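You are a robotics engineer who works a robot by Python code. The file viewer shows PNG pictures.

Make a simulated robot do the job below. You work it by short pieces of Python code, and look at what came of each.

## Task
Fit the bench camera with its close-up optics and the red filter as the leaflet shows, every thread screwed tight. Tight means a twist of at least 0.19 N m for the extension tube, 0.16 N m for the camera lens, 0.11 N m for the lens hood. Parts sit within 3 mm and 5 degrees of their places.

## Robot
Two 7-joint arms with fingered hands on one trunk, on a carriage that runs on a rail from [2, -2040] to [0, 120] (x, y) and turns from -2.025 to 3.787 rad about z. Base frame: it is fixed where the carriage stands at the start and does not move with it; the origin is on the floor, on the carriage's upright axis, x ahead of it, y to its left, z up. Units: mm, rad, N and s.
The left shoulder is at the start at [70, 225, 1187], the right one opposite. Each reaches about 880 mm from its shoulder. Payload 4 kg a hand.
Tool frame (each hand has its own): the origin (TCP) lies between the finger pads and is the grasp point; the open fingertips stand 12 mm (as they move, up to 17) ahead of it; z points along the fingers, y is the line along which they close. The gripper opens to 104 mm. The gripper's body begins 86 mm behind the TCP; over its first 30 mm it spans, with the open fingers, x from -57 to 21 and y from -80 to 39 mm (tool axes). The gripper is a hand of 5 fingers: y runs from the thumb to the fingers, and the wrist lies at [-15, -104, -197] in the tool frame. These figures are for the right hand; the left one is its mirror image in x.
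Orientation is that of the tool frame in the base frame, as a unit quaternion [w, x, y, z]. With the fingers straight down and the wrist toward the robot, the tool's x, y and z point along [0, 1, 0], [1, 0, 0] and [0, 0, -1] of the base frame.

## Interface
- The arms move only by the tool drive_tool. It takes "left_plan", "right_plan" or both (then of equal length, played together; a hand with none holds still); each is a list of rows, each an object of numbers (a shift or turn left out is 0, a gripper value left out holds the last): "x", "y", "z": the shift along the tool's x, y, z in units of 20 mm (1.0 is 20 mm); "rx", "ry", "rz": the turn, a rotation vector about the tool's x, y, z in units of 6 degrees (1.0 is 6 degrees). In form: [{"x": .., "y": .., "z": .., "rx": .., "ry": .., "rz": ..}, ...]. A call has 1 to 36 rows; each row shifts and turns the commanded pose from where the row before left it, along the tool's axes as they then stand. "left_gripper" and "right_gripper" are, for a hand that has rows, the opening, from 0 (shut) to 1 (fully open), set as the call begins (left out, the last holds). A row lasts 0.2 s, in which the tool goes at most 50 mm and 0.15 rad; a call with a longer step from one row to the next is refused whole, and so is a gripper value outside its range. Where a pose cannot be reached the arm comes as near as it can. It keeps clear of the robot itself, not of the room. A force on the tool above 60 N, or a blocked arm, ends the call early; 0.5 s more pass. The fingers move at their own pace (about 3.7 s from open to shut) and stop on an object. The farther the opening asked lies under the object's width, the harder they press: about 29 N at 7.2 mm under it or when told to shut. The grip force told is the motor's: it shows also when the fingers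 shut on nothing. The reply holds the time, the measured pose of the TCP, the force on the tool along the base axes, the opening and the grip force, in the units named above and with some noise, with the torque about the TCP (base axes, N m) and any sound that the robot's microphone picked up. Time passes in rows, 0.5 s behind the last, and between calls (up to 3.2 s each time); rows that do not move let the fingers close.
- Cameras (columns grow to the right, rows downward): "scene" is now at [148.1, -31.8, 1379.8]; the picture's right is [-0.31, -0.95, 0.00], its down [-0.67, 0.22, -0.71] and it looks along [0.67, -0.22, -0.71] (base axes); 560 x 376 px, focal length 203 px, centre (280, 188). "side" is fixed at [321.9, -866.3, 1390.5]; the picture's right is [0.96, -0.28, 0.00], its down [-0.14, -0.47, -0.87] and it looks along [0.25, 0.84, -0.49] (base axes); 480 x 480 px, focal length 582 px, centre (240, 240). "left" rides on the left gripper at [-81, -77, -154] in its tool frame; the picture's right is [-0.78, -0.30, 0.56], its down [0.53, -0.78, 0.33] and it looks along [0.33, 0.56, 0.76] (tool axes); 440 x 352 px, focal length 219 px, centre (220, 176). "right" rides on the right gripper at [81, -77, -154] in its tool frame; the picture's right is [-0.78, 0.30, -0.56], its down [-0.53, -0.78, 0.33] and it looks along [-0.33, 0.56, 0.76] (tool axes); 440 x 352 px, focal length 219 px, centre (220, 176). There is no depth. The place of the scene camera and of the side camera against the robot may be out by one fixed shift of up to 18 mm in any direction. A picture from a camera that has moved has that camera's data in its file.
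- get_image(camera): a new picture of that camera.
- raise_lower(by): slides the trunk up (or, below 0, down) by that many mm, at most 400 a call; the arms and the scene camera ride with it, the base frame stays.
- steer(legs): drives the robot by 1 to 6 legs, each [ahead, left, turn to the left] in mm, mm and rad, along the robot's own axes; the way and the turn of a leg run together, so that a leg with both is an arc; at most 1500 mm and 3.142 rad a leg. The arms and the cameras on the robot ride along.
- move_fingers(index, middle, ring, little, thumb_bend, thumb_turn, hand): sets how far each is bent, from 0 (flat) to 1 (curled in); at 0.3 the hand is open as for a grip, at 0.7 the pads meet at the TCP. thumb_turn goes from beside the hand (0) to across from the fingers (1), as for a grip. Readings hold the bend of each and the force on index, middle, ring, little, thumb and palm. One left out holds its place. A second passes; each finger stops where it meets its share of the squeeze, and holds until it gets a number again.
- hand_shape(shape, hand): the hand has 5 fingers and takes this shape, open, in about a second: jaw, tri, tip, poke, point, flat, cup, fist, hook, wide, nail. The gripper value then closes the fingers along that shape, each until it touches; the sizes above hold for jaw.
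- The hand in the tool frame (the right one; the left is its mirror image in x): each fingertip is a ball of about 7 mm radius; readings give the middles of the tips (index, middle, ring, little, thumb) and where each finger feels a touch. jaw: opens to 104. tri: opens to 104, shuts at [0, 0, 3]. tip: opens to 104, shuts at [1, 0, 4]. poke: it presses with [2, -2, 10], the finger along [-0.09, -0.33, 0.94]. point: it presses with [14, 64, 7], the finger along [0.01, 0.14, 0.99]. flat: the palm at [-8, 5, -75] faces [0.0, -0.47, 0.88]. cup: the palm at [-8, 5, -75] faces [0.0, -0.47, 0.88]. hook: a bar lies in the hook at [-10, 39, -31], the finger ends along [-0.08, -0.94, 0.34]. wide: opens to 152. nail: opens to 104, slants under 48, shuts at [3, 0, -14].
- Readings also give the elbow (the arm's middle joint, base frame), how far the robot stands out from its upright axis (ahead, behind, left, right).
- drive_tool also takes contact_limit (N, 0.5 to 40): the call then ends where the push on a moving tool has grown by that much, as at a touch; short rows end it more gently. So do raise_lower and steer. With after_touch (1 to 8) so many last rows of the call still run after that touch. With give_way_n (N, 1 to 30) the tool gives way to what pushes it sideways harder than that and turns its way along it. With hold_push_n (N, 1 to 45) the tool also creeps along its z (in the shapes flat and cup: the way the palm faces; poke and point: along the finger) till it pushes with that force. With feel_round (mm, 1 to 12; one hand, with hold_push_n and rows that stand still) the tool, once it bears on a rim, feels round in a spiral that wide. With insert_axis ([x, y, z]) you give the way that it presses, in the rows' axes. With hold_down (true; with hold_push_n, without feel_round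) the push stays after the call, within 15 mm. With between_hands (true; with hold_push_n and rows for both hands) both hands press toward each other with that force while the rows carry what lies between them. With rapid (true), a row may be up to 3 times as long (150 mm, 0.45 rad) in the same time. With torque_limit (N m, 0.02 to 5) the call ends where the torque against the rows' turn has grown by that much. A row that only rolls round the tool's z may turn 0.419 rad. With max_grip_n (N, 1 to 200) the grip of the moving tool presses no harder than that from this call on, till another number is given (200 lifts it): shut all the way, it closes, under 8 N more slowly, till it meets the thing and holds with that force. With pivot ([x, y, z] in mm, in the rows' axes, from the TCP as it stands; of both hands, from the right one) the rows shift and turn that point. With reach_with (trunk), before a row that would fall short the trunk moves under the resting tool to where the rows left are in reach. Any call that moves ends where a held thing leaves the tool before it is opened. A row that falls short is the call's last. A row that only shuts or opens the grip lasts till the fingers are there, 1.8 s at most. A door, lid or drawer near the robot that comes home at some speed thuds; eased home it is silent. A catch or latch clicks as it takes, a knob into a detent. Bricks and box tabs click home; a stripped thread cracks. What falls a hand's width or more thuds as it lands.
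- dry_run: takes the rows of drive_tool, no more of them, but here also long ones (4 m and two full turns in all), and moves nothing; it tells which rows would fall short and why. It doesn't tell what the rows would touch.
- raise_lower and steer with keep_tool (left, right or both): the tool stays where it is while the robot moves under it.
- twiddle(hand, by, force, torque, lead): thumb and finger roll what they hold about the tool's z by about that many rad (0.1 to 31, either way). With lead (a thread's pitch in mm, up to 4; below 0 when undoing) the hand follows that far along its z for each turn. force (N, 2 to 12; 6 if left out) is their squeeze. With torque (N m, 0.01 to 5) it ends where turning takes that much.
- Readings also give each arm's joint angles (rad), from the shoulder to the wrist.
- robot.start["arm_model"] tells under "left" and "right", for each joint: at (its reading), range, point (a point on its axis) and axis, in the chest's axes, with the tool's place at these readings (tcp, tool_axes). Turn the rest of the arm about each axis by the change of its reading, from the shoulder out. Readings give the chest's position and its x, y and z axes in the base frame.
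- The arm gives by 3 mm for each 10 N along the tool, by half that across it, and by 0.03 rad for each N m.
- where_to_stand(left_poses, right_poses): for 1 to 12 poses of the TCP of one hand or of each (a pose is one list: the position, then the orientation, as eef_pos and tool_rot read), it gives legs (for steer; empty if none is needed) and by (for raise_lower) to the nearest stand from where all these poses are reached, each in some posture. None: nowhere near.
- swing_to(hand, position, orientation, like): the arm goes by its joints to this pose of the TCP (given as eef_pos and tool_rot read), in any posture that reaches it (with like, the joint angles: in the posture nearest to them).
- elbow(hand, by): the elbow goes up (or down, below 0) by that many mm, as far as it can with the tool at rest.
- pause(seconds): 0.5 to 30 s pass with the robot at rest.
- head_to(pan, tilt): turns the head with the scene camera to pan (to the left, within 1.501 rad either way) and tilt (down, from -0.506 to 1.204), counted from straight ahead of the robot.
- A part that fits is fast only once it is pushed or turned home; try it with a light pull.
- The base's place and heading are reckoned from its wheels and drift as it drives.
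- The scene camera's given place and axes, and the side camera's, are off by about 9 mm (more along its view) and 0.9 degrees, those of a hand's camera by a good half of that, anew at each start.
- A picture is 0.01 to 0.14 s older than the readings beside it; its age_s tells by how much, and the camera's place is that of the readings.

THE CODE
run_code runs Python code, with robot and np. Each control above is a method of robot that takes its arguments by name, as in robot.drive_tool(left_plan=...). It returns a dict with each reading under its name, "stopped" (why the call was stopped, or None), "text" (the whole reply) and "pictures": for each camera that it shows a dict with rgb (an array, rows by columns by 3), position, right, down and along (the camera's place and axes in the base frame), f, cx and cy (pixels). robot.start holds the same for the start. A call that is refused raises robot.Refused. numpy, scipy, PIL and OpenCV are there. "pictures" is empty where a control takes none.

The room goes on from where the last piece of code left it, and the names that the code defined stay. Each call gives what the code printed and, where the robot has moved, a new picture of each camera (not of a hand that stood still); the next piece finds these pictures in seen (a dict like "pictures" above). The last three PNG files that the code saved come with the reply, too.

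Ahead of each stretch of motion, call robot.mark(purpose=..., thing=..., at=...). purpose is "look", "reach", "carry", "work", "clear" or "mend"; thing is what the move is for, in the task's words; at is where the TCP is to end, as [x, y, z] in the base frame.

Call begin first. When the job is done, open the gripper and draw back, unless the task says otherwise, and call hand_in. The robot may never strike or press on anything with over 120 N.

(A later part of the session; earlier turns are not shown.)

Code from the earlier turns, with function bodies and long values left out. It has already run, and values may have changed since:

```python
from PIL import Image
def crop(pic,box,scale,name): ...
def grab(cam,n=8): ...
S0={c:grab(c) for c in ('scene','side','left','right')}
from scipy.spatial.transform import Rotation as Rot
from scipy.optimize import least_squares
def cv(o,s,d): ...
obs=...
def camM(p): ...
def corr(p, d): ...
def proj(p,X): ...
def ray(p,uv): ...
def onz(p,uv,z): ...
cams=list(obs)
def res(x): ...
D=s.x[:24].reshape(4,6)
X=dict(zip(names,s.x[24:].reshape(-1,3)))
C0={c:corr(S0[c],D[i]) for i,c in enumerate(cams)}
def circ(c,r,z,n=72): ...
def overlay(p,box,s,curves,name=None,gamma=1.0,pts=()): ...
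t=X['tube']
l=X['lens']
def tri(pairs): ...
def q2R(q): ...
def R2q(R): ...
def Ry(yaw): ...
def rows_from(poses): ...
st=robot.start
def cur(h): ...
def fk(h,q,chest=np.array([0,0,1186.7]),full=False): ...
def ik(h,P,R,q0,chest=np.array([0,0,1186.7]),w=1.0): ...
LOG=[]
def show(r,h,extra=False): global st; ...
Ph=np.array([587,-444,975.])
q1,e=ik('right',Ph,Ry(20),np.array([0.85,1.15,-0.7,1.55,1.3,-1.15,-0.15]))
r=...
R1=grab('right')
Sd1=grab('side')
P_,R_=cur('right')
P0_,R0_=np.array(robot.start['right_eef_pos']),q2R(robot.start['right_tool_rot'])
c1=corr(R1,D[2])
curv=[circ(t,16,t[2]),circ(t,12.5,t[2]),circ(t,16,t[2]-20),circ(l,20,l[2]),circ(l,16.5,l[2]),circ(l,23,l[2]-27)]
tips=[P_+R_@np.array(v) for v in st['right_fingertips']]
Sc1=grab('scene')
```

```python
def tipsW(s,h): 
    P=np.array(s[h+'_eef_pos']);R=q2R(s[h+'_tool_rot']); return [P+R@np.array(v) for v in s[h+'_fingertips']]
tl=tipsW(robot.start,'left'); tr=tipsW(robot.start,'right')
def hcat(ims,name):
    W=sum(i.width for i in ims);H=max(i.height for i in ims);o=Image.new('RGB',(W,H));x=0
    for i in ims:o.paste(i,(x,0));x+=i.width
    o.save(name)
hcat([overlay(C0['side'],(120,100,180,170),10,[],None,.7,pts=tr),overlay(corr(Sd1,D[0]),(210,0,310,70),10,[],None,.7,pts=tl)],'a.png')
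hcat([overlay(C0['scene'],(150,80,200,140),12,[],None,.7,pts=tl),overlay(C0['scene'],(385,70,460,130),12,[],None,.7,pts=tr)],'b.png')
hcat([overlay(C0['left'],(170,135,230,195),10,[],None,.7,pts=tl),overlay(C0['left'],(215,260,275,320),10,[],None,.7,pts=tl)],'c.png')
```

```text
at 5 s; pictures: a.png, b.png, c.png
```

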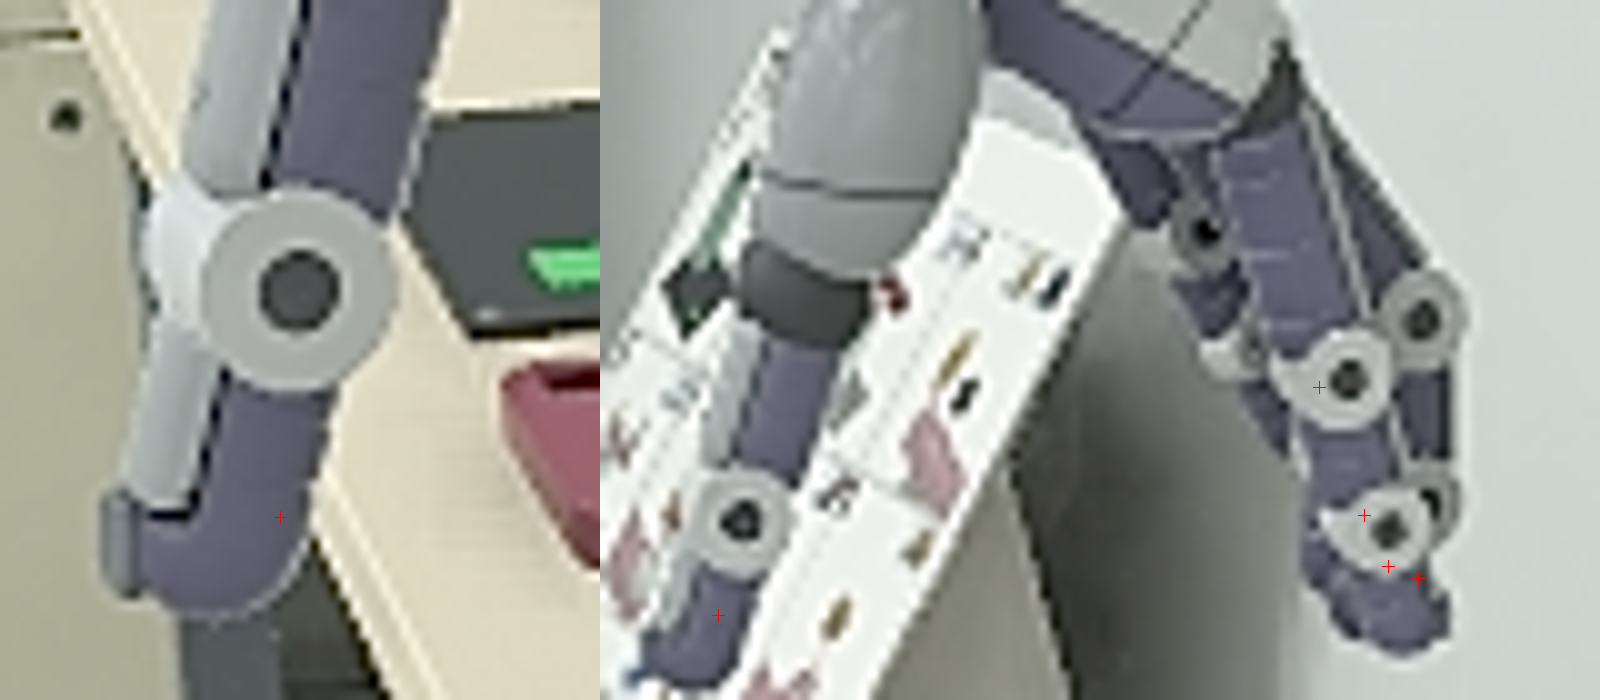

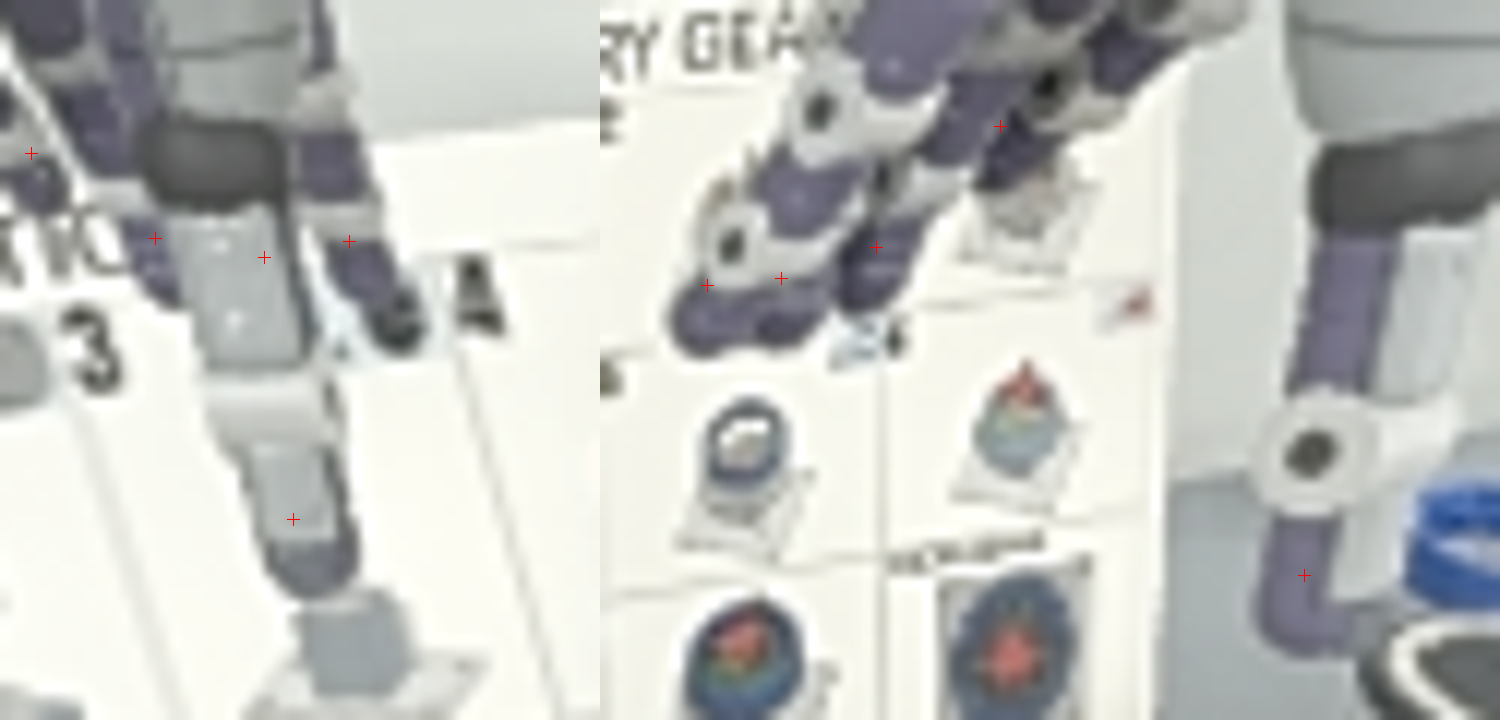

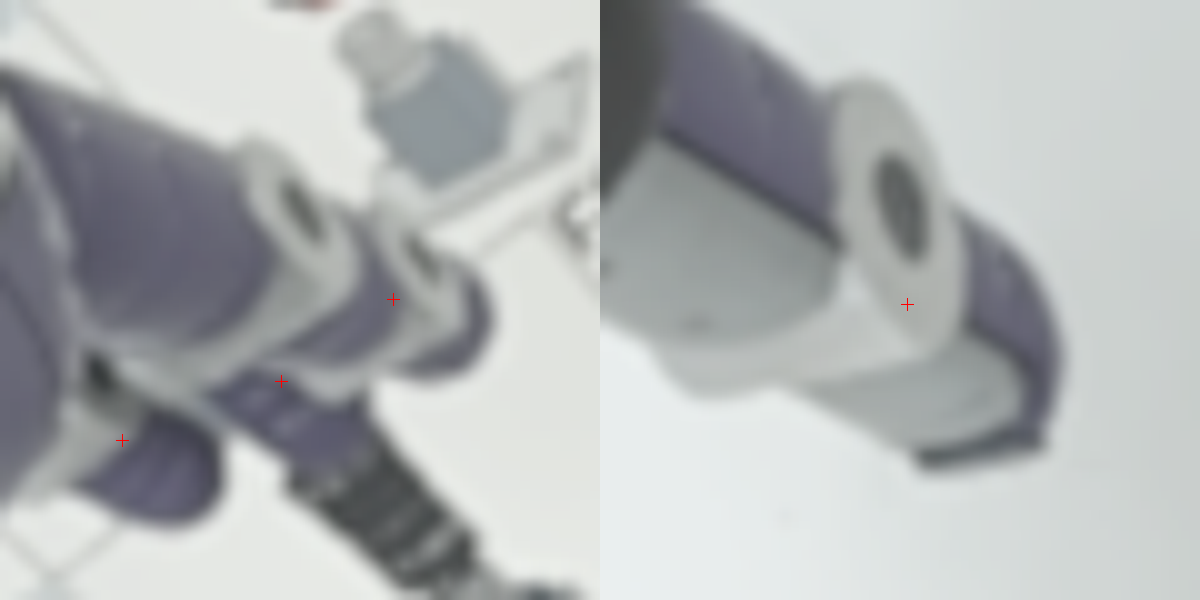

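```python
def pose(s,h): return np.array(s[h+'_eef_pos'],float),q2R(s[h+'_tool_rot'])
s0=robot.start; s1=dict(st)
VIEWS=[]
def addview(cam,p,s,world,tool={},sig=0.3): VIEWS.append(dict(cam=cam,p=p,s=dict(s),world=world,tool=tool,sig=sig))
addview('side',S0['side'],s0,obs['side'],{('right','tIP-'):(149.9,129.0),('right','ttip'):(141.5,152.5)})
addview('side',Sd1,s1,{}, {('left','tIP+'):(224.2,51.9),('left','PIP'):(284.7,37.9),('left','DIP'):(288.8,52.7),('left','ttip'):(219.5,64.5),('right','tIP-'):(300+275/8,290+638/8),('right','ttip'):(321,290+778/8)})
addview('scene',S0['scene'],s0,obs['scene'],{('left','ttip'):(150+311/12,80+555/12),('right','tIP+'):(385+712/12,70+453/12),('right','PIP'):(385+220/12,70+110/12),('right','DIP'):(396,70+246/12),('right','itip'):(385+105/12,70+321/12),('right','ttip'):(385+715/12,70+605/12)})
addview('scene',Sc1,s1,{}, {('right','tIP+'):(325+565/12,115+586/12),('right','PIP'):(325+253/12,115+367/12),('right','itip'):(325+203/12,115+452/12)})
addview('left',S0['left'],s0,obs['left'],{('left','PIP'):(200.2,156.0),('left','DIP'):(212.3,160.7),('left','itip'):(213.2,166.8),('left','tIP+'):(245.2,280.6),('left','ttip'):(252,296)})
addview('right',S0['right'],s0,obs['right'])
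addview('right',R1,s1,{**cv((135,125),9,dict(lens=(319,204),tube=(401,948))),**cv((30,0),8,dict(FR=(413,378),BR=(713,332)))},
  {('right','itip'):(130+588/6,120+257/6),('right','tIP+'):(130+418/6,120+911/6),('right','DIP'):(230,120+215/6),('right','PIP'):(130+676/6,120+183/6),('right','ttip'):(130+372/6,120+1015/6)})
TP0={'ttip':[0,-59.3,2.6],'itip':[6.5,58.2,2.8],'tIP+':[9,-57,-15],'tIP-':[-9,-57,-15],'PIP':[15,62,-35],'DIP':[14,62,-10]}
KNOWN=[] # (name, axis, value, sigma)
def bundle(verbose=True):
    global D,X,TP
    names=sorted({k for v in VIEWS for k in v['world']}); tn=list(TP0); nv=len(VIEWS)
    def unpack(x):
        return x[:24].reshape(4,6),x[24:24+3*len(names)].reshape(-1,3),x[24+3*len(names):24+3*len(names)+3*len(tn)].reshape(-1,3),x[-6*nv:].reshape(nv,6)
    def res(x,pr=False):
        D,Xw,Xt,E=unpack(x); r=[]
        for j,v in enumerate(VIEWS):
            q=corr(v['p'],D[cams.index(v['cam'])]+E[j]); out={}
            for k,uv in v['world'].items():
                e=proj(q,Xw[names.index(k)])-uv; r+=list(e/v['sig']); out[k]=e.round(1).tolist()
            for (h,k),uv in v['tool'].items():
                P,R=pose(v['s'],h); pt=Xt[tn.index(k)]*([-1,1,1] if h=='left' else 1)
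                e=proj(q,P+R@pt)-uv; r+=list(e/(0.9 if 'tip' in k else 0.45)); out[h[0]+k]=e.round(1).tolist()
            hand=v['cam'] in('left','right')
            r+=list(E[j,:3]/(.3 if hand else .02))+list(E[j,3:]/(.0012 if hand else .0001))
            if pr: print(v['cam'],out)
        for i,c in enumerate(cams):
            s=(8,.012) if c in('scene','side') else (4,.007)
            r+=list(D[i,:3]/s[0])+list(D[i,3:]/s[1])
        zs=[Xw[names.index(k),2] for k in('FL','FR','BL','BR')]
        r+=list((np.array(zs)-np.mean(zs))/.2); r.append((Xw[names.index('red'),2]-Xw[names.index('green'),2])/.2)
        for k in tn: r+=list((Xt[tn.index(k)]-TP0[k])/(np.array([.7,.7,2]) if 'tip' in k else 30))
        for k,a,val,sg in KNOWN: r.append((Xw[names.index(k),a]-val)/sg)
        return np.array(r)
    x0=np.r_[D.ravel(),np.ravel([X.get(k,[650,-150,900]) for k in names]),np.ravel([TP0[k] for k in tn]),np.zeros(6*nv)]
    s=least_squares(res,x0,x_scale='jac'); print('cost',s.cost,len(s.fun)-len(x0))
    D,Xw,Xt,E=unpack(s.x); X=dict(zip(names,Xw)); TP=dict(zip(tn,Xt))
    sd=unpack(np.sqrt(np.diag(np.linalg.inv(s.jac.T@s.jac))))[1]
    if verbose: res(s.x,True); print(D); print(TP)
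    for k,e in zip(names,sd): print(k,X[k].round(1),e.round(1))
bundle()
def cc(cam,p): return corr(p,D[cams.index(cam)])
```

```text
cost 23.063388011028827 105
side {'mount': [0.1, 0.0], 'FL': [0.1, -0.1], 'FR': [0.0, -0.1], 'BR': [-0.0, 0.1], 'red': [-0.1, 0.1], 'green': [-0.0, 0.1], 'hood': [-0.1, -0.1], 'lens': [-0.0, 0.2], 'tube': [0.0, -0.0], 'rtIP-': [-0.0, 0.0], 'rttip': [-0.2, 1.0]}
side {'ltIP+': [0.2, -0.1], 'lPIP': [0.2, -0.2], 'lDIP': [0.1, -0.1], 'lttip': [-1.2, 0.2], 'rtIP-': [0.0, -0.0], 'rttip': [0.1, -1.7]}
scene {'mount': [-0.0, 0.1], 'BL': [0.1, 0.1], 'FL': [0.1, 0.0], 'FR': [-0.1, 0.1], 'BR': [-0.2, 0.3], 'red': [0.0, -0.2], 'green': [-0.0, -0.3], 'hood': [0.1, 0.2], 'lens': [0.1, -0.4], 'tube': [-0.0, 0.2], 'lttip': [-0.1, 0.3], 'rtIP+': [0.0, 0.1], 'rPIP': [-0.3, -0.1], 'rDIP': [-0.3, -0.2], 'ritip': [0.6, -0.2], 'rttip': [0.8, 0.7]}
scene {'rtIP+': [-0.2, -0.1], 'rPIP': [0.2, 0.1], 'ritip': [0.3, -0.1]}
left {'mount': [0.1, -0.1], 'BL': [-0.1, 0.1], 'FL': [0.1, 0.1], 'FR': [-0.0, -0.2], 'BR': [0.0, 0.1], 'red': [-0.1, -0.1], 'green': [-0.0, 0.1], 'hood': [-0.0, -0.1], 'lPIP': [0.0, -0.1], 'lDIP': [0.2, 0.0], 'litip': [0.5, 0.7], 'ltIP+': [-0.2, 0.0], 'lttip': [-0.2, 0.2]}
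right {'mount': [-0.2, -0.0], 'FL': [-0.1, -0.0], 'BL': [0.1, -0.0], 'FR': [-0.0, 0.1], 'BR': [0.1, 0.3], 'lens': [0.1, -0.1], 'tube': [0.2, -0.0]}
right {'lens': [-0.1, -0.1], 'tube': [-0.0, -0.0], 'FR': [-0.1, 0.1], 'BR': [0.2, -0.3], 'ritip': [0.7, 0.2], 'rtIP+': [-0.2, 0.1], 'rDIP': [0.1, 0.2], 'rPIP': [-0.0, 0.3], 'rttip': [0.4, -1.2]}
[[ 3.276  8.098  3.921  0.008  0.004  0.002]
 [-4.896 -3.736 -1.524  0.011 -0.002 -0.005]
 [ 0.299  2.201 -1.681  0.01   0.008  0.003]
 [-7.754 -0.852  7.485  0.007  0.011  0.004]]
{'ttip': array([  0.115, -59.708,   3.169]), 'itip': array([ 7.03 , 58.702,  2.892]), 'tIP+': array([  9.754, -52.032, -18.067]), 'tIP-': array([ -8.769, -52.212, -19.969]), 'PIP': array([ 16.602,  45.452, -35.575]), 'DIP': array([ 15.033,  53.875, -12.056])}
BL [727.8 -79.6 866. ] [1.2 0.9 1.6]
BR [ 727.5 -180.5  866. ] [1.1 0.8 1.6]
FL [667.4 -79.7 866. ] [1.1 0.9 1.6]
FR [ 667. -180.  866.] [1.  0.8 1.6]
green [647.2  80.2 865.3] [1.2 1.2 1.9]
hood [599.4  -6.4 891.3] [1.  0.9 1.7]
lens [ 638.1 -362.9  914.3] [0.9 0.6 1.6]
mount [ 696.4 -130.3  927.9] [1.  0.7 1.6]
red [729.9  76.2 865.3] [1.4 1.3 1.9]
tube [ 592.3 -445.8  882.8] [0.9 0.7 1.6]
at 5 s; pictures: none, as the robot has not moved
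```

```python
from scipy.spatial.transform import Slerp
from scipy.interpolate import BSpline
def path(h,pts,R1,v=35,w=0.12,start=None,rot_span=(0,1),nmin=2):
    P0,R0=start or cur(h); C=np.array([P0]+[np.array(p,float) for p in pts]); k=min(2,len(C)-1)
    kn=np.r_[np.zeros(k),np.linspace(0,1,len(C)-k+1),np.ones(k)]; B=BSpline(kn,C,k)(np.linspace(0,1,400))
    L=np.r_[0,np.cumsum(np.linalg.norm(np.diff(B,axis=0),axis=1))]+np.linspace(0,1e-6,400)
    sl=Slerp([0,1],Rot.from_matrix([R0,R1]))
    for n in range(nmin,200):
        u=np.linspace(0,1,n+1); s=0.5*u+0.5*(3*u**2-2*u**3)
        ps=[(np.array([np.interp(a*L[-1],L,B[:,i]) for i in range(3)]),sl(np.clip((a-rot_span[0])/(rot_span[1]-rot_span[0]),0,1)).as_matrix()) for a in s]
        rows=rows_from(ps)
        if max(20*np.linalg.norm([r['x'],r['y'],r['z']]) for r in rows)<=v and max(np.radians(6)*np.linalg.norm([r['rx'],r['ry'],r['rz']]) for r in rows)<=w: return rows
def drive(h,rows,grip=None,extra=False,**kw):
    a={h+'_plan':rows}; 
    if grip is not None: a[h+'_gripper']=float(grip)
    r=robot.drive_tool(**a,**kw); show(r,h,extra); return r
r=drive('right',path('right',[[592.3,-445.8,930],[592.3,-445.8,882]],Ry(20),v=16),grip=48/104,extra=True)
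print(r['text'])
```

```text
t 7.2 stop None | pos [591.3, -447.0, 881.1] yaw 20.1 z [-0.002 -0.003 -1.   ] F [-0.5, -1.1, 0.2] T [-0.01, 0.02, 0.02] open 47.3 grip 0.0 ff [0.0, 0.0, 0.0, 0.0, 0.0, 0.0]
     right joints allow a turn about the tool's z of : [3.316, -1.571]
    tips [[9.2, 30.3, 4.2], [-9.3, 30.5, 4.7], [-24.7, -7.7, -55.2], [-36.0, -8.2, -61.5], [0.0, -32.3, 3.0]] q [0.668, 1.131, -0.644, 1.464, 1.36, -0.974, -0.234] elbow [180.5, -530.6, 1077.1] chest [-0.6, -0.3, 1186.5]
clock: 7.2
left_eef_pos: [623.9, 48.1, 1186.4]
left_tool_rot: [0.0, 0.707, 0.707, 0.0]
left_contact_force: [0.5, -0.4, -0.4]
left_torque: [0.02, 0.0, 0.03]
left_opening: 103.5
left_grasp_force: 0.1
left_shape: jaw
left_bend: [0.3, 0.3, 0.3, 0.3, 0.3, 0.97]
left_finger forces: [0.0, 0.0, 0.0, 0.0, 0.0, 0.0]
left_fingertips: [[-5.5, 57.4, 2.9], [10.6, 58.5, 4.3], [28.5, 60.8, -0.5], [42.5, 57.4, -19.0], [0.5, -59.3, 2.5]]
left_joint angles: [1.583, 0.272, -0.967, 1.473, 0.899, -1.845, 0.915]
left_elbow: [404.4, 300.5, 1200.2]
right_eef_pos: [591.3, -447.0, 881.1]
right_tool_rot: [0.0, 0.573, 0.82, -0.002]
right_contact_force: [-0.5, -1.1, 0.2]
right_torque: [-0.01, 0.02, 0.02]
right_opening: 47.3
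right_grasp_force: 0.0
right_shape: tri
right_bend: [0.52, 0.52, 0.95, 0.96, 0.52, 1.0]
right_finger forces: [0.0, 0.0, 0.0, 0.0, 0.0, 0.0]
right_fingertips: [[9.2, 30.3, 4.2], [-9.3, 30.5, 4.7], [-24.7, -7.7, -55.2], [-36.0, -8.2, -61.5], [0.0, -32.3, 3.0]]
right_joint angles: [0.668, 1.131, -0.644, 1.464, 1.36, -0.974, -0.234]
right_elbow: [180.5, -530.6, 1077.1]
right joints allow a turn about the tool's z of: [3.316, -1.571]
trunk travel left (down, up): [-682.0, 258.0]
robot x, y, heading: [-0.1, -0.2, -0.003]
stands out: [699.0, 228.0, 378.0, 2260.0]
chest position: [-0.6, -0.3, 1186.5]
chest axes: [[1.0, 0.0, 0.0], [0.0, 1.0, 0.0001], [0.0, -0.0001, 1.0]]
head pan, tilt: [-0.312, 0.785]
at 7 s; pictures: scene, right, side
```

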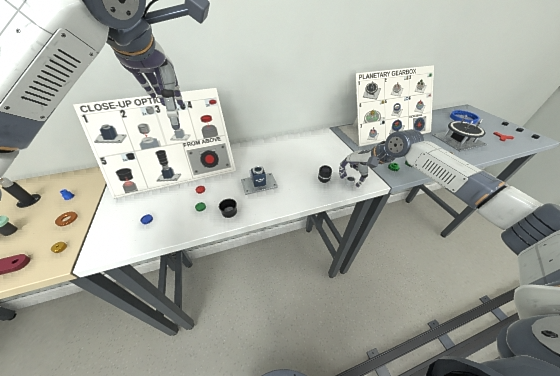

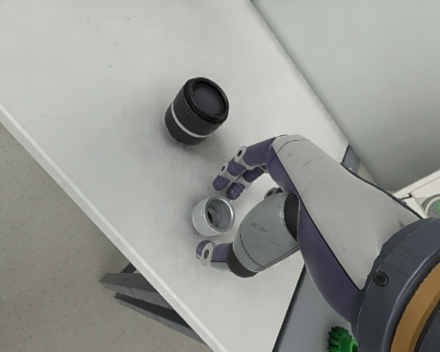

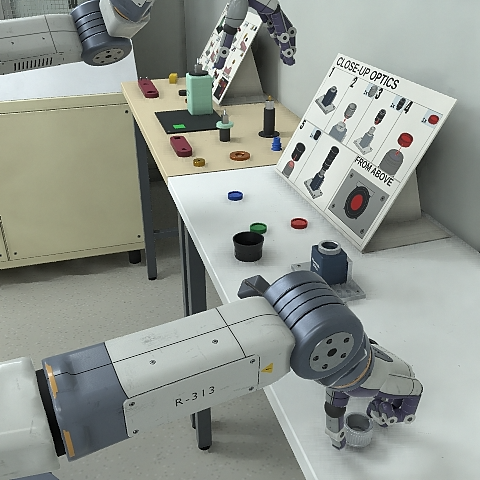

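```python
R2=grab('right'); s2=dict(st); t=X['tube'];l=X['lens']
curv=[circ(t,16,t[2]),circ(t,12.7,t[2]),circ(t,16,t[2]-20),circ(l,20,l[2]),circ(l,16.5,l[2]),circ(l,23,l[2]-27),circ(l,23,l[2]-46),circ(t,12.5,857)]
overlay(cc('right',R2),(155,70,255,275),6,curv,'a.png',.6,pts=tipsW(st,'right'))
hcat([overlay(R2,(160,72,235,150),10,[],None,.5),overlay(R2,(185,185,245,245),12,[],None,1)],'b.png')
```

```text
at 7 s; pictures: a.png, b.png
```

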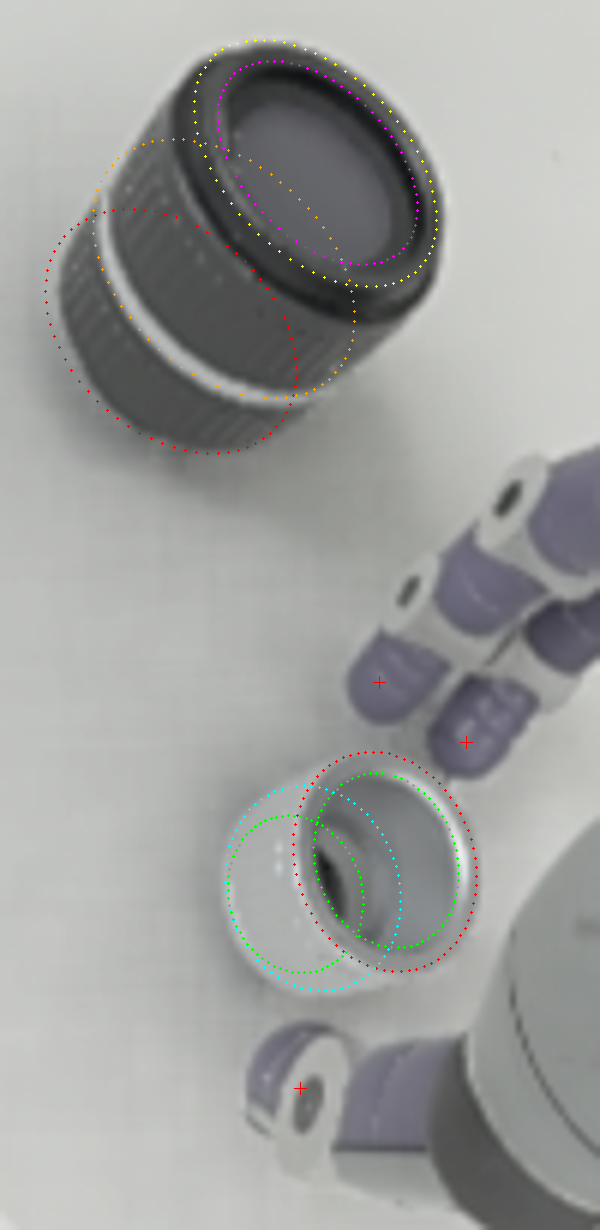

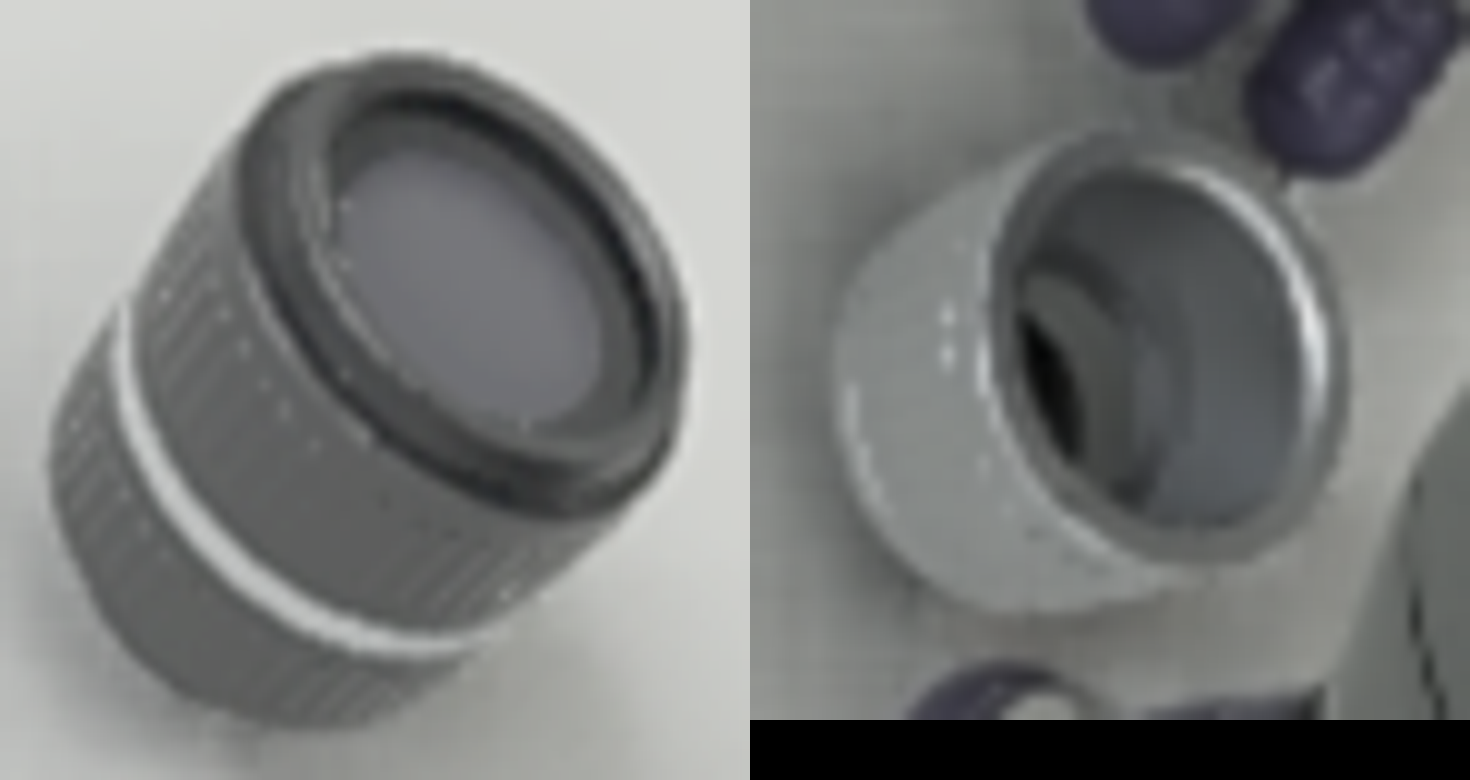

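```python
addview('right',R2,s2,{**cv((160,72),10,dict(lens=(487,262))),**cv((185,185),12,dict(tube=(1165-750,346)))},sig=.4)
Z={}
r=drive('right',path('right',[[592.3,-446.0,878]],Ry(20))+[Z]*6,grip=0,max_grip_n=12,extra=True)
```

```text
t 9.3 stop None | pos [591.5, -443.5, 879.4] yaw 19.6 z [-0.001 -0.004 -1.   ] F [0.3, 1.2, -0.1] T [0.01, -0.03, 0.01] open 27.3 grip 9.3 ff [4.0, 4.8, 0.1, 0.0, 8.4, 0.0]
     left_mean force : [0.03, 0.01, -0.2]
     right_mean force : [-0.07, -0.19, 0.06]
     right_touch : [[6.2, 15.1, 3.2], [-5.9, 13.8, 3.9], None, None, [-0.1, -16.6, 3.1]]
     right joints allow a turn about the tool's z of : [3.316, -1.571]
    tips [[7.6, 18.9, 2.8], [-8.7, 19.1, 3.5], [-24.4, -7.2, -62.4], [-35.7, -7.4, -68.1], [0.5, -21.1, 3.3]] q [0.667, 1.127, -0.646, 1.47, 1.346, -0.969, -0.215] elbow [179.2, -527.7, 1071.7] chest [-0.6, -0.2, 1186.5]
at 9 s; pictures: scene, right, side
```

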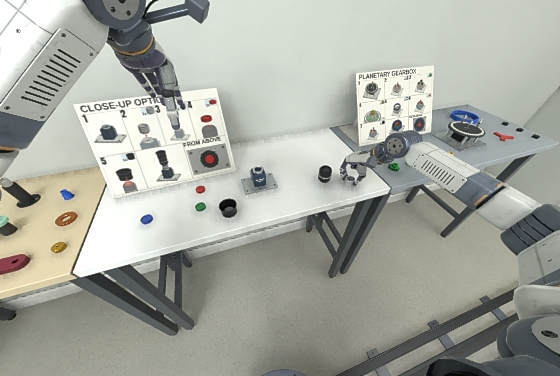

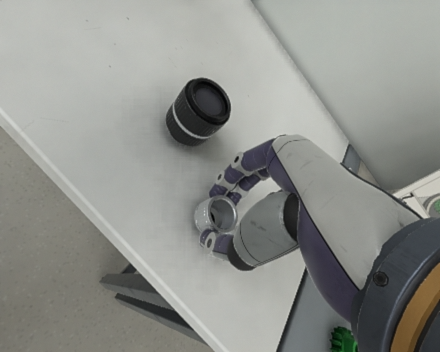

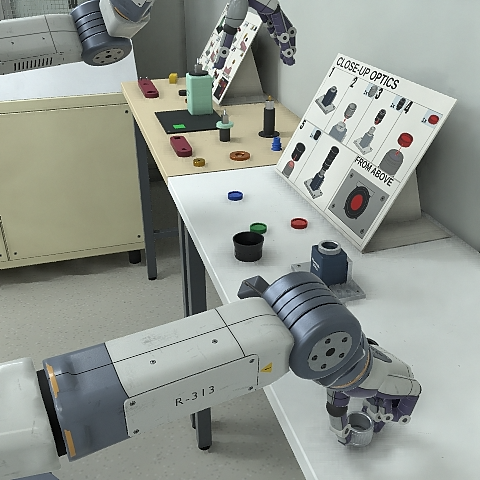

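```python
R3=grab('right'); s3=dict(st)
def tcirc(s,h,c,r,z,n=72):
    P,R=pose(s,h); return P+circ(c,r,z,n)@R.T
zt=879.4-882.8
overlay(cc('right',R3),(185,185,245,250),14,[tcirc(st,'right',(0,0),16,zt),tcirc(st,'right',(0,0),12.7,zt),tcirc(st,'right',(0,0),16,zt+20)],'a.png',1)
M=X['mount'].copy()
poses=[cur('right'),(np.array([592,-444,980.]),Ry(30)),(np.r_[M[:2],960],Ry(90))]+[(np.r_[M[:2],945],Ry(a)) for a in range(90,-91,-10)]
print(robot.dry_run(right_plan=rows_from(poses))['text'])
```

```text
every row is in reach
right fingertips at the last pose, as now bent (base frame): [[704.0, -151.0, 943.0], [687.0, -151.0, 942.0], [672.0, -125.0, 1009.0], [660.0, -125.0, 1014.0], [696.0, -110.0, 943.0]]
at 9 s; pictures: scene, side, a.png
```

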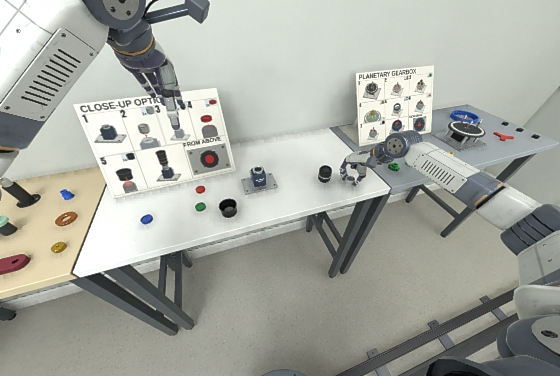

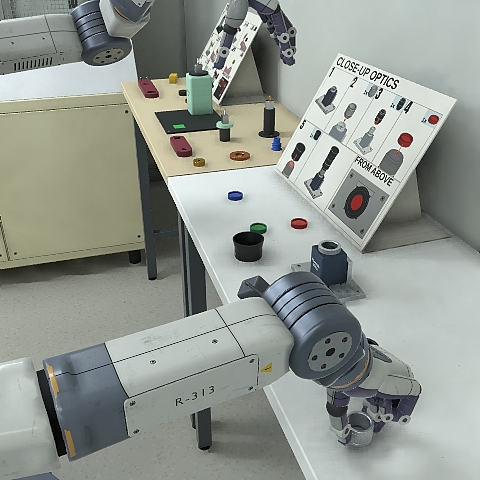

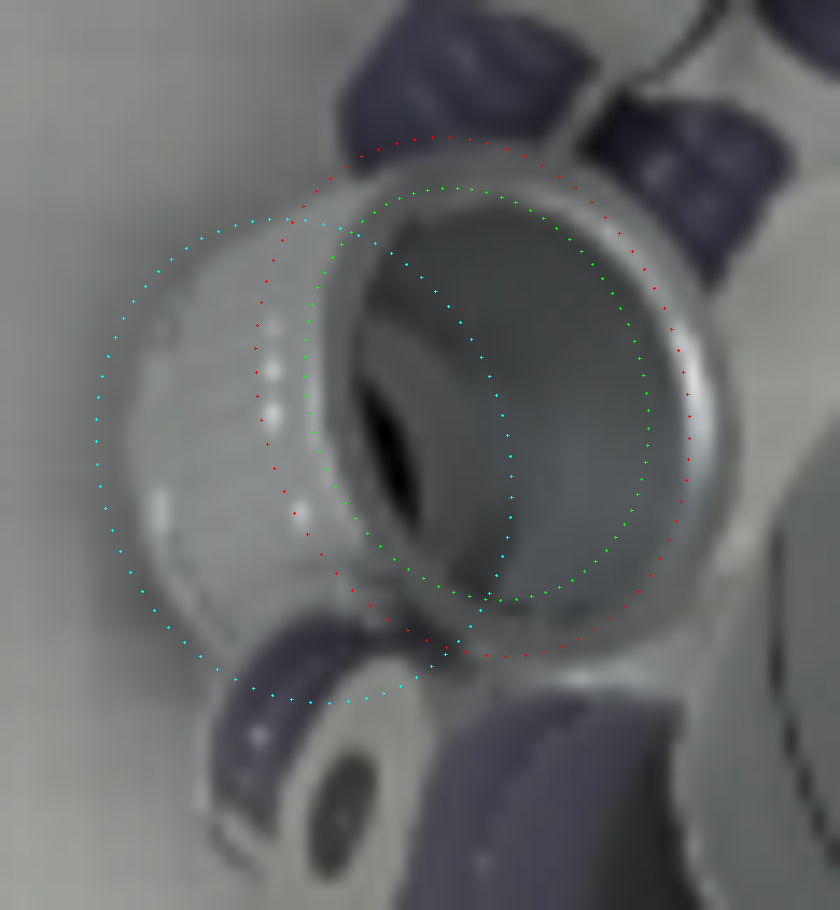

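```python
off=np.array([-2.5,0,0]); Rt=Ry(88); Pt=np.r_[M[:2],963]-Rt@off
robot.mark(purpose='carry',thing='extension tube',at=[float(Pt[0]),float(Pt[1]),949])
P0,_=cur('right')
rows=path('right',[P0+[0,0,115],[660,-290,1000],Pt+[0,0,35],Pt],Rt,v=32,rot_span=(.12,.92)); print(len(rows))
r=drive('right',rows,extra=True)
```

```text
17
t 13.3 stop None | pos [693.9, -132.9, 963.5] yaw 88.2 z [ 0.002 -0.    -1.   ] F [-0.2, 0.5, 0.3] T [0.03, 0.05, -0.01] open 27.0 grip 9.8 ff [4.0, 4.6, 0.0, 0.0, 8.2, 0.0]
     right_touch : [[6.9, 14.6, 3.7], [-6.7, 14.5, 3.8], None, None, [0.5, -17.0, 2.9]]
     right joints allow a turn about the tool's z of : [3.142, -0.175]
    tips [[7.6, 18.9, 2.8], [-10.0, 17.9, 3.7], [-24.6, -4.0, -66.0], [-37.5, -5.2, -70.7], [0.5, -21.1, 3.3]] q [1.307, 0.26, -0.813, 0.675, 1.484, -1.56, -1.237] elbow [396.4, -296.6, 1113.3] chest [-0.5, -0.3, 1186.6]
at 13 s; pictures: scene, right, side
```

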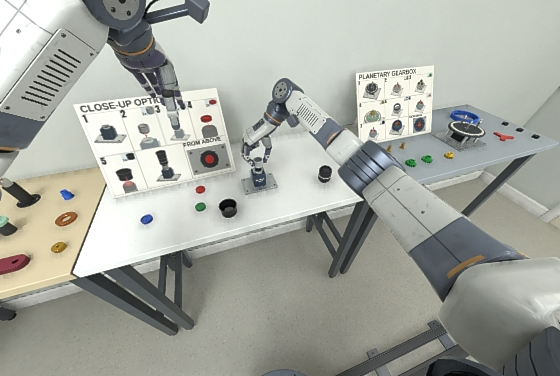

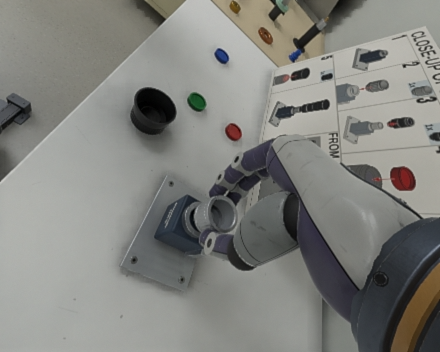

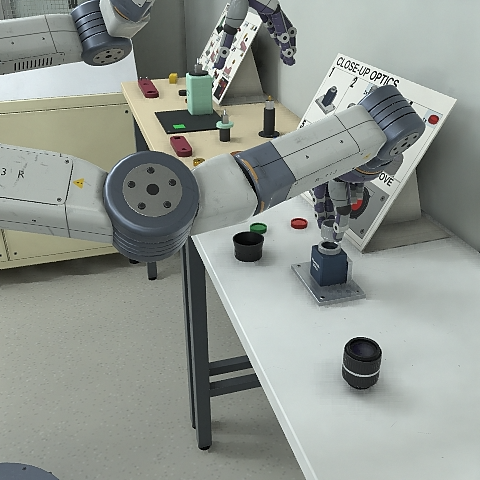

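```python
R4=grab('right'); s4=dict(st); Sd4=grab('side'); L4=grab('left')
def tubec(s,c,zt): return [tcirc(s,'right',c,16,zt),tcirc(s,'right',c,12.7,zt),tcirc(s,'right',c,16,zt+20),tcirc(s,'right',c,12.5,zt+26)]
cu=tubec(st,(-2.5,0),zt)+[circ(M,18,M[2]),circ(M,12.7,M[2])]
overlay(cc('right',R4),(115,165,250,295),8,cu,'a.png',.8,pts=[X[k] for k in('FL','FR','BR')])
hcat([overlay(cc('side',Sd4),(305,205,355,265),14,cu,None,.8),overlay(cc('side',Sd4),(305,205,355,265),14,[],None,.8)],'b.png')
hcat([overlay(cc('left',L4),(345,125,425,205),9,cu,None,.8),overlay(cc('right',R4),(125,80,250,150),7,[circ(X['hood'],27,X['hood'][2]),circ(X['red'],16,X['red'][2]),circ(X['green'],16,X['red'][2])],None,.5)],'c.png')
```

```text
at 13 s; pictures: a.png, b.png, c.png
```

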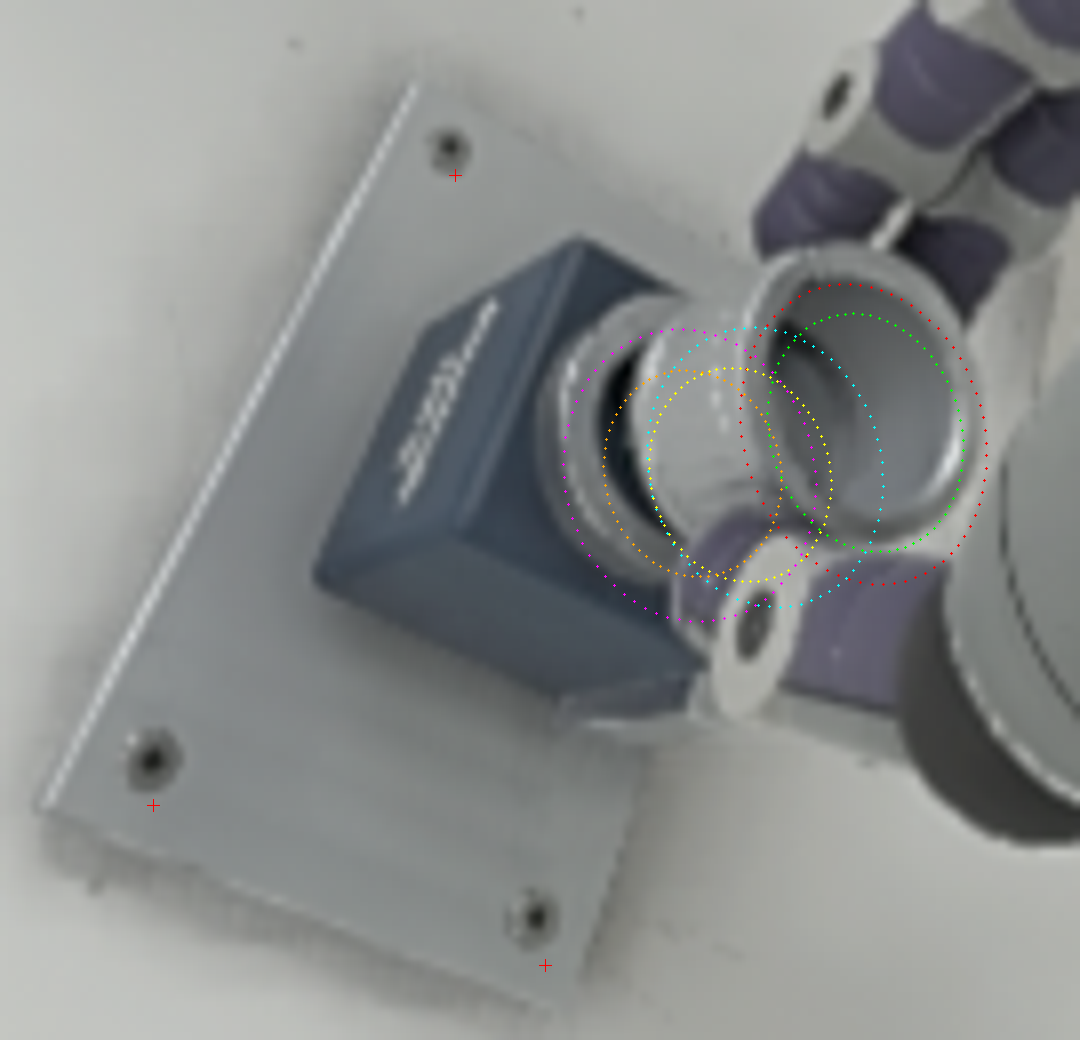

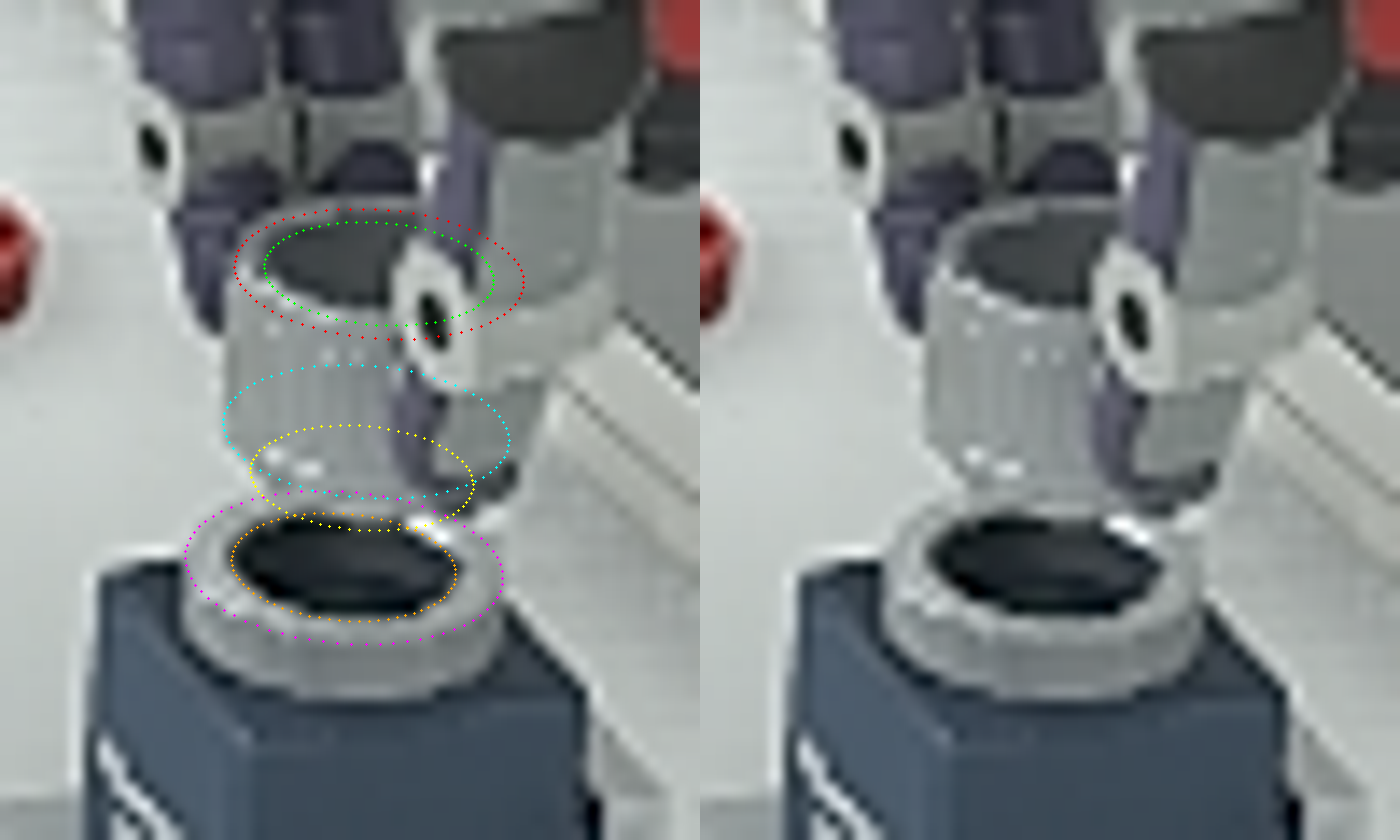

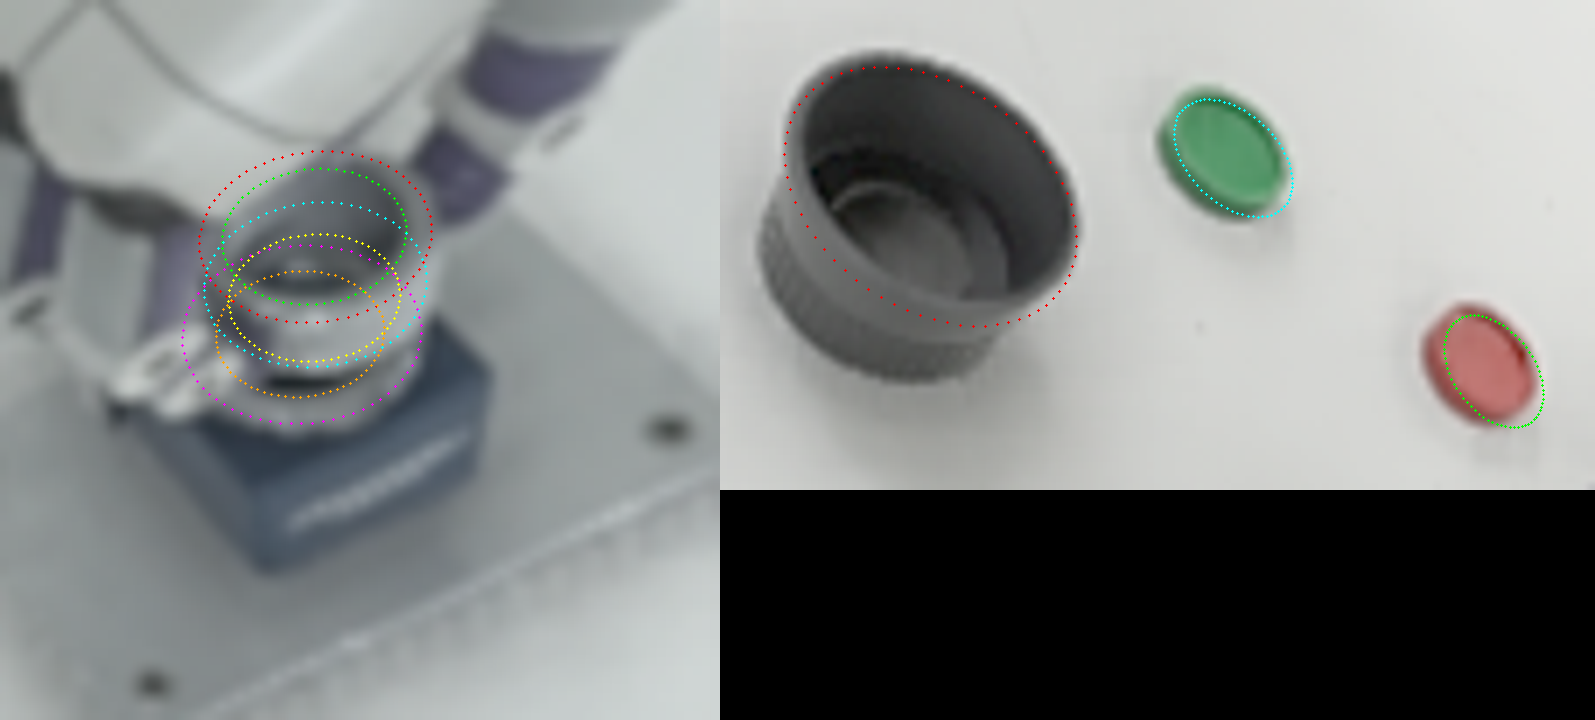

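```python
for p,s in ((S0['right'],s0),(R1,s1),(R2,s2),(R3,s3),(R4,s4),(seen['right'],s4),(LOG[-1]['pictures'].get('right'),s4),(LOG[-2]['pictures'].get('right'),s3)):
    if p is None: continue
    P_,R_=pose(s,'right'); print(P_,R_.T@(p['position']-P_), (camM(p)@R_).ravel().round(4),p['age_s'])
```

```text
[ 438.3 -403.5 1215.7] [  82.7  -78.1 -156.2] [-0.777  0.297 -0.555 -0.535 -0.776  0.333 -0.332  0.556  0.762] 0.051
[ 587.9 -444.2  974.3] [  82.509  -78.266 -156.504] [-0.777  0.297 -0.555 -0.534 -0.778  0.331 -0.334  0.554  0.763] 0.048
[ 591.3 -447.   881.1] [  82.674  -78.943 -154.932] [-0.775  0.295 -0.559 -0.536 -0.776  0.333 -0.336  0.557  0.759] 0.035
[ 591.5 -443.5  879.4] [  80.268  -79.137 -154.85 ] [-0.775  0.296 -0.558 -0.535 -0.776  0.333 -0.335  0.557  0.76 ] 0.027
[ 693.9 -132.9  963.5] [  82.512  -75.683 -154.768] [-0.777  0.297 -0.554 -0.534 -0.777  0.332 -0.332  0.554  0.763] 0.029
[ 693.9 -132.9  963.5] [  82.512  -75.683 -154.768] [-0.777  0.297 -0.554 -0.534 -0.777  0.332 -0.332  0.554  0.763] 0.029
at 13 s; pictures: none, as the robot has not moved
```

```python
def compose(c,a,b):
    # c * inv(a) * b
    return c[0]+c[1]@a[1].T@(np.array(b[0])-a[0]), c[1]@a[1].T@b[1]
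def yawof(R): return np.degrees(np.arctan2(R[1,1],R[0,1]))
c=(np.array([587,-444,975.]),Ry(20)); cs=[c]
for s,tg in ((s1,([592.3,-445.8,882],Ry(20))),(s2,([592.3,-446,878],Ry(20))),(s3,(Pt,Rt))):
    c=compose(c,pose(s,'right'),tg); cs.append(c)
for c,s,p in zip(cs,(s1,s2,s3,s4),(R1,R2,R3,R4)):
    f=fk('right',s['right_joint angles'],np.array([-.55,-.25,1186.55])); m_=pose(s,'right')
    print('cmd',c[0].round(1),round(yawof(c[1]),2),c[1][:2,2].round(4),'| fk',f[0].round(1),round(yawof(f[1]),2),f[1][:2,2].round(4),'| meas',m_[0],round(yawof(m_[1]),2),m_[1][:2,2].round(4),'| cam',(p['position']-m_[1]@[82.3,-78,-155.5]).round(1))
for r in LOG: print(fk('left',r['left_joint angles'],np.array(r['chest position']))[0], r['left_eef_pos'])
```

```text
cmd [ 587. -444.  975.] 20.0 [0. 0.] | fk [ 586.4 -443.6  974.5] 20.07 [0.001 0.004] | meas [ 587.9 -444.2  974.3] 20.11 [0.003 0.005] | cam [ 587.6 -444.1  975.3]
cmd [ 591.1 -446.1  882.7] 19.89 [-0.003 -0.005] | fk [ 590.  -446.5  880.4] 20.13 [-0.002 -0.004] | meas [ 591.3 -447.   881.1] 20.11 [-0.002 -0.003] | cam [ 590.3 -447.   880.5]
cmd [ 592.1 -445.1  879.6] 19.78 [-0.001 -0.002] | fk [ 591.2 -443.7  879.4] 19.7 [ 0.001 -0.004] | meas [ 591.5 -443.5  879.4] 19.63 [-0.001 -0.004] | cam [ 591.1 -445.8  878.8]
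cmd [ 693.7 -131.8  964. ] 88.15 [-0.001  0.003] | fk [ 692.9 -131.4  963.5] 88.19 [-0.002  0.002] | meas [ 693.9 -132.9  963.5] 88.17 [ 0.002 -0.   ] | cam [ 693.8 -130.6  962.8]
[ 622.033   47.87  1186.036] [623.8, 48.1, 1186.5]
[ 622.53    48.228 1185.676] [623.9, 48.1, 1186.4]
[ 622.43    48.128 1185.676] [623.9, 48.1, 1186.4]
[ 622.43    48.228 1185.676] [623.9, 48.1, 1186.4]
[ 622.133   47.77  1185.936] [624.0, 48.0, 1186.4]
at 13 s; pictures: none, as the robot has not moved
```

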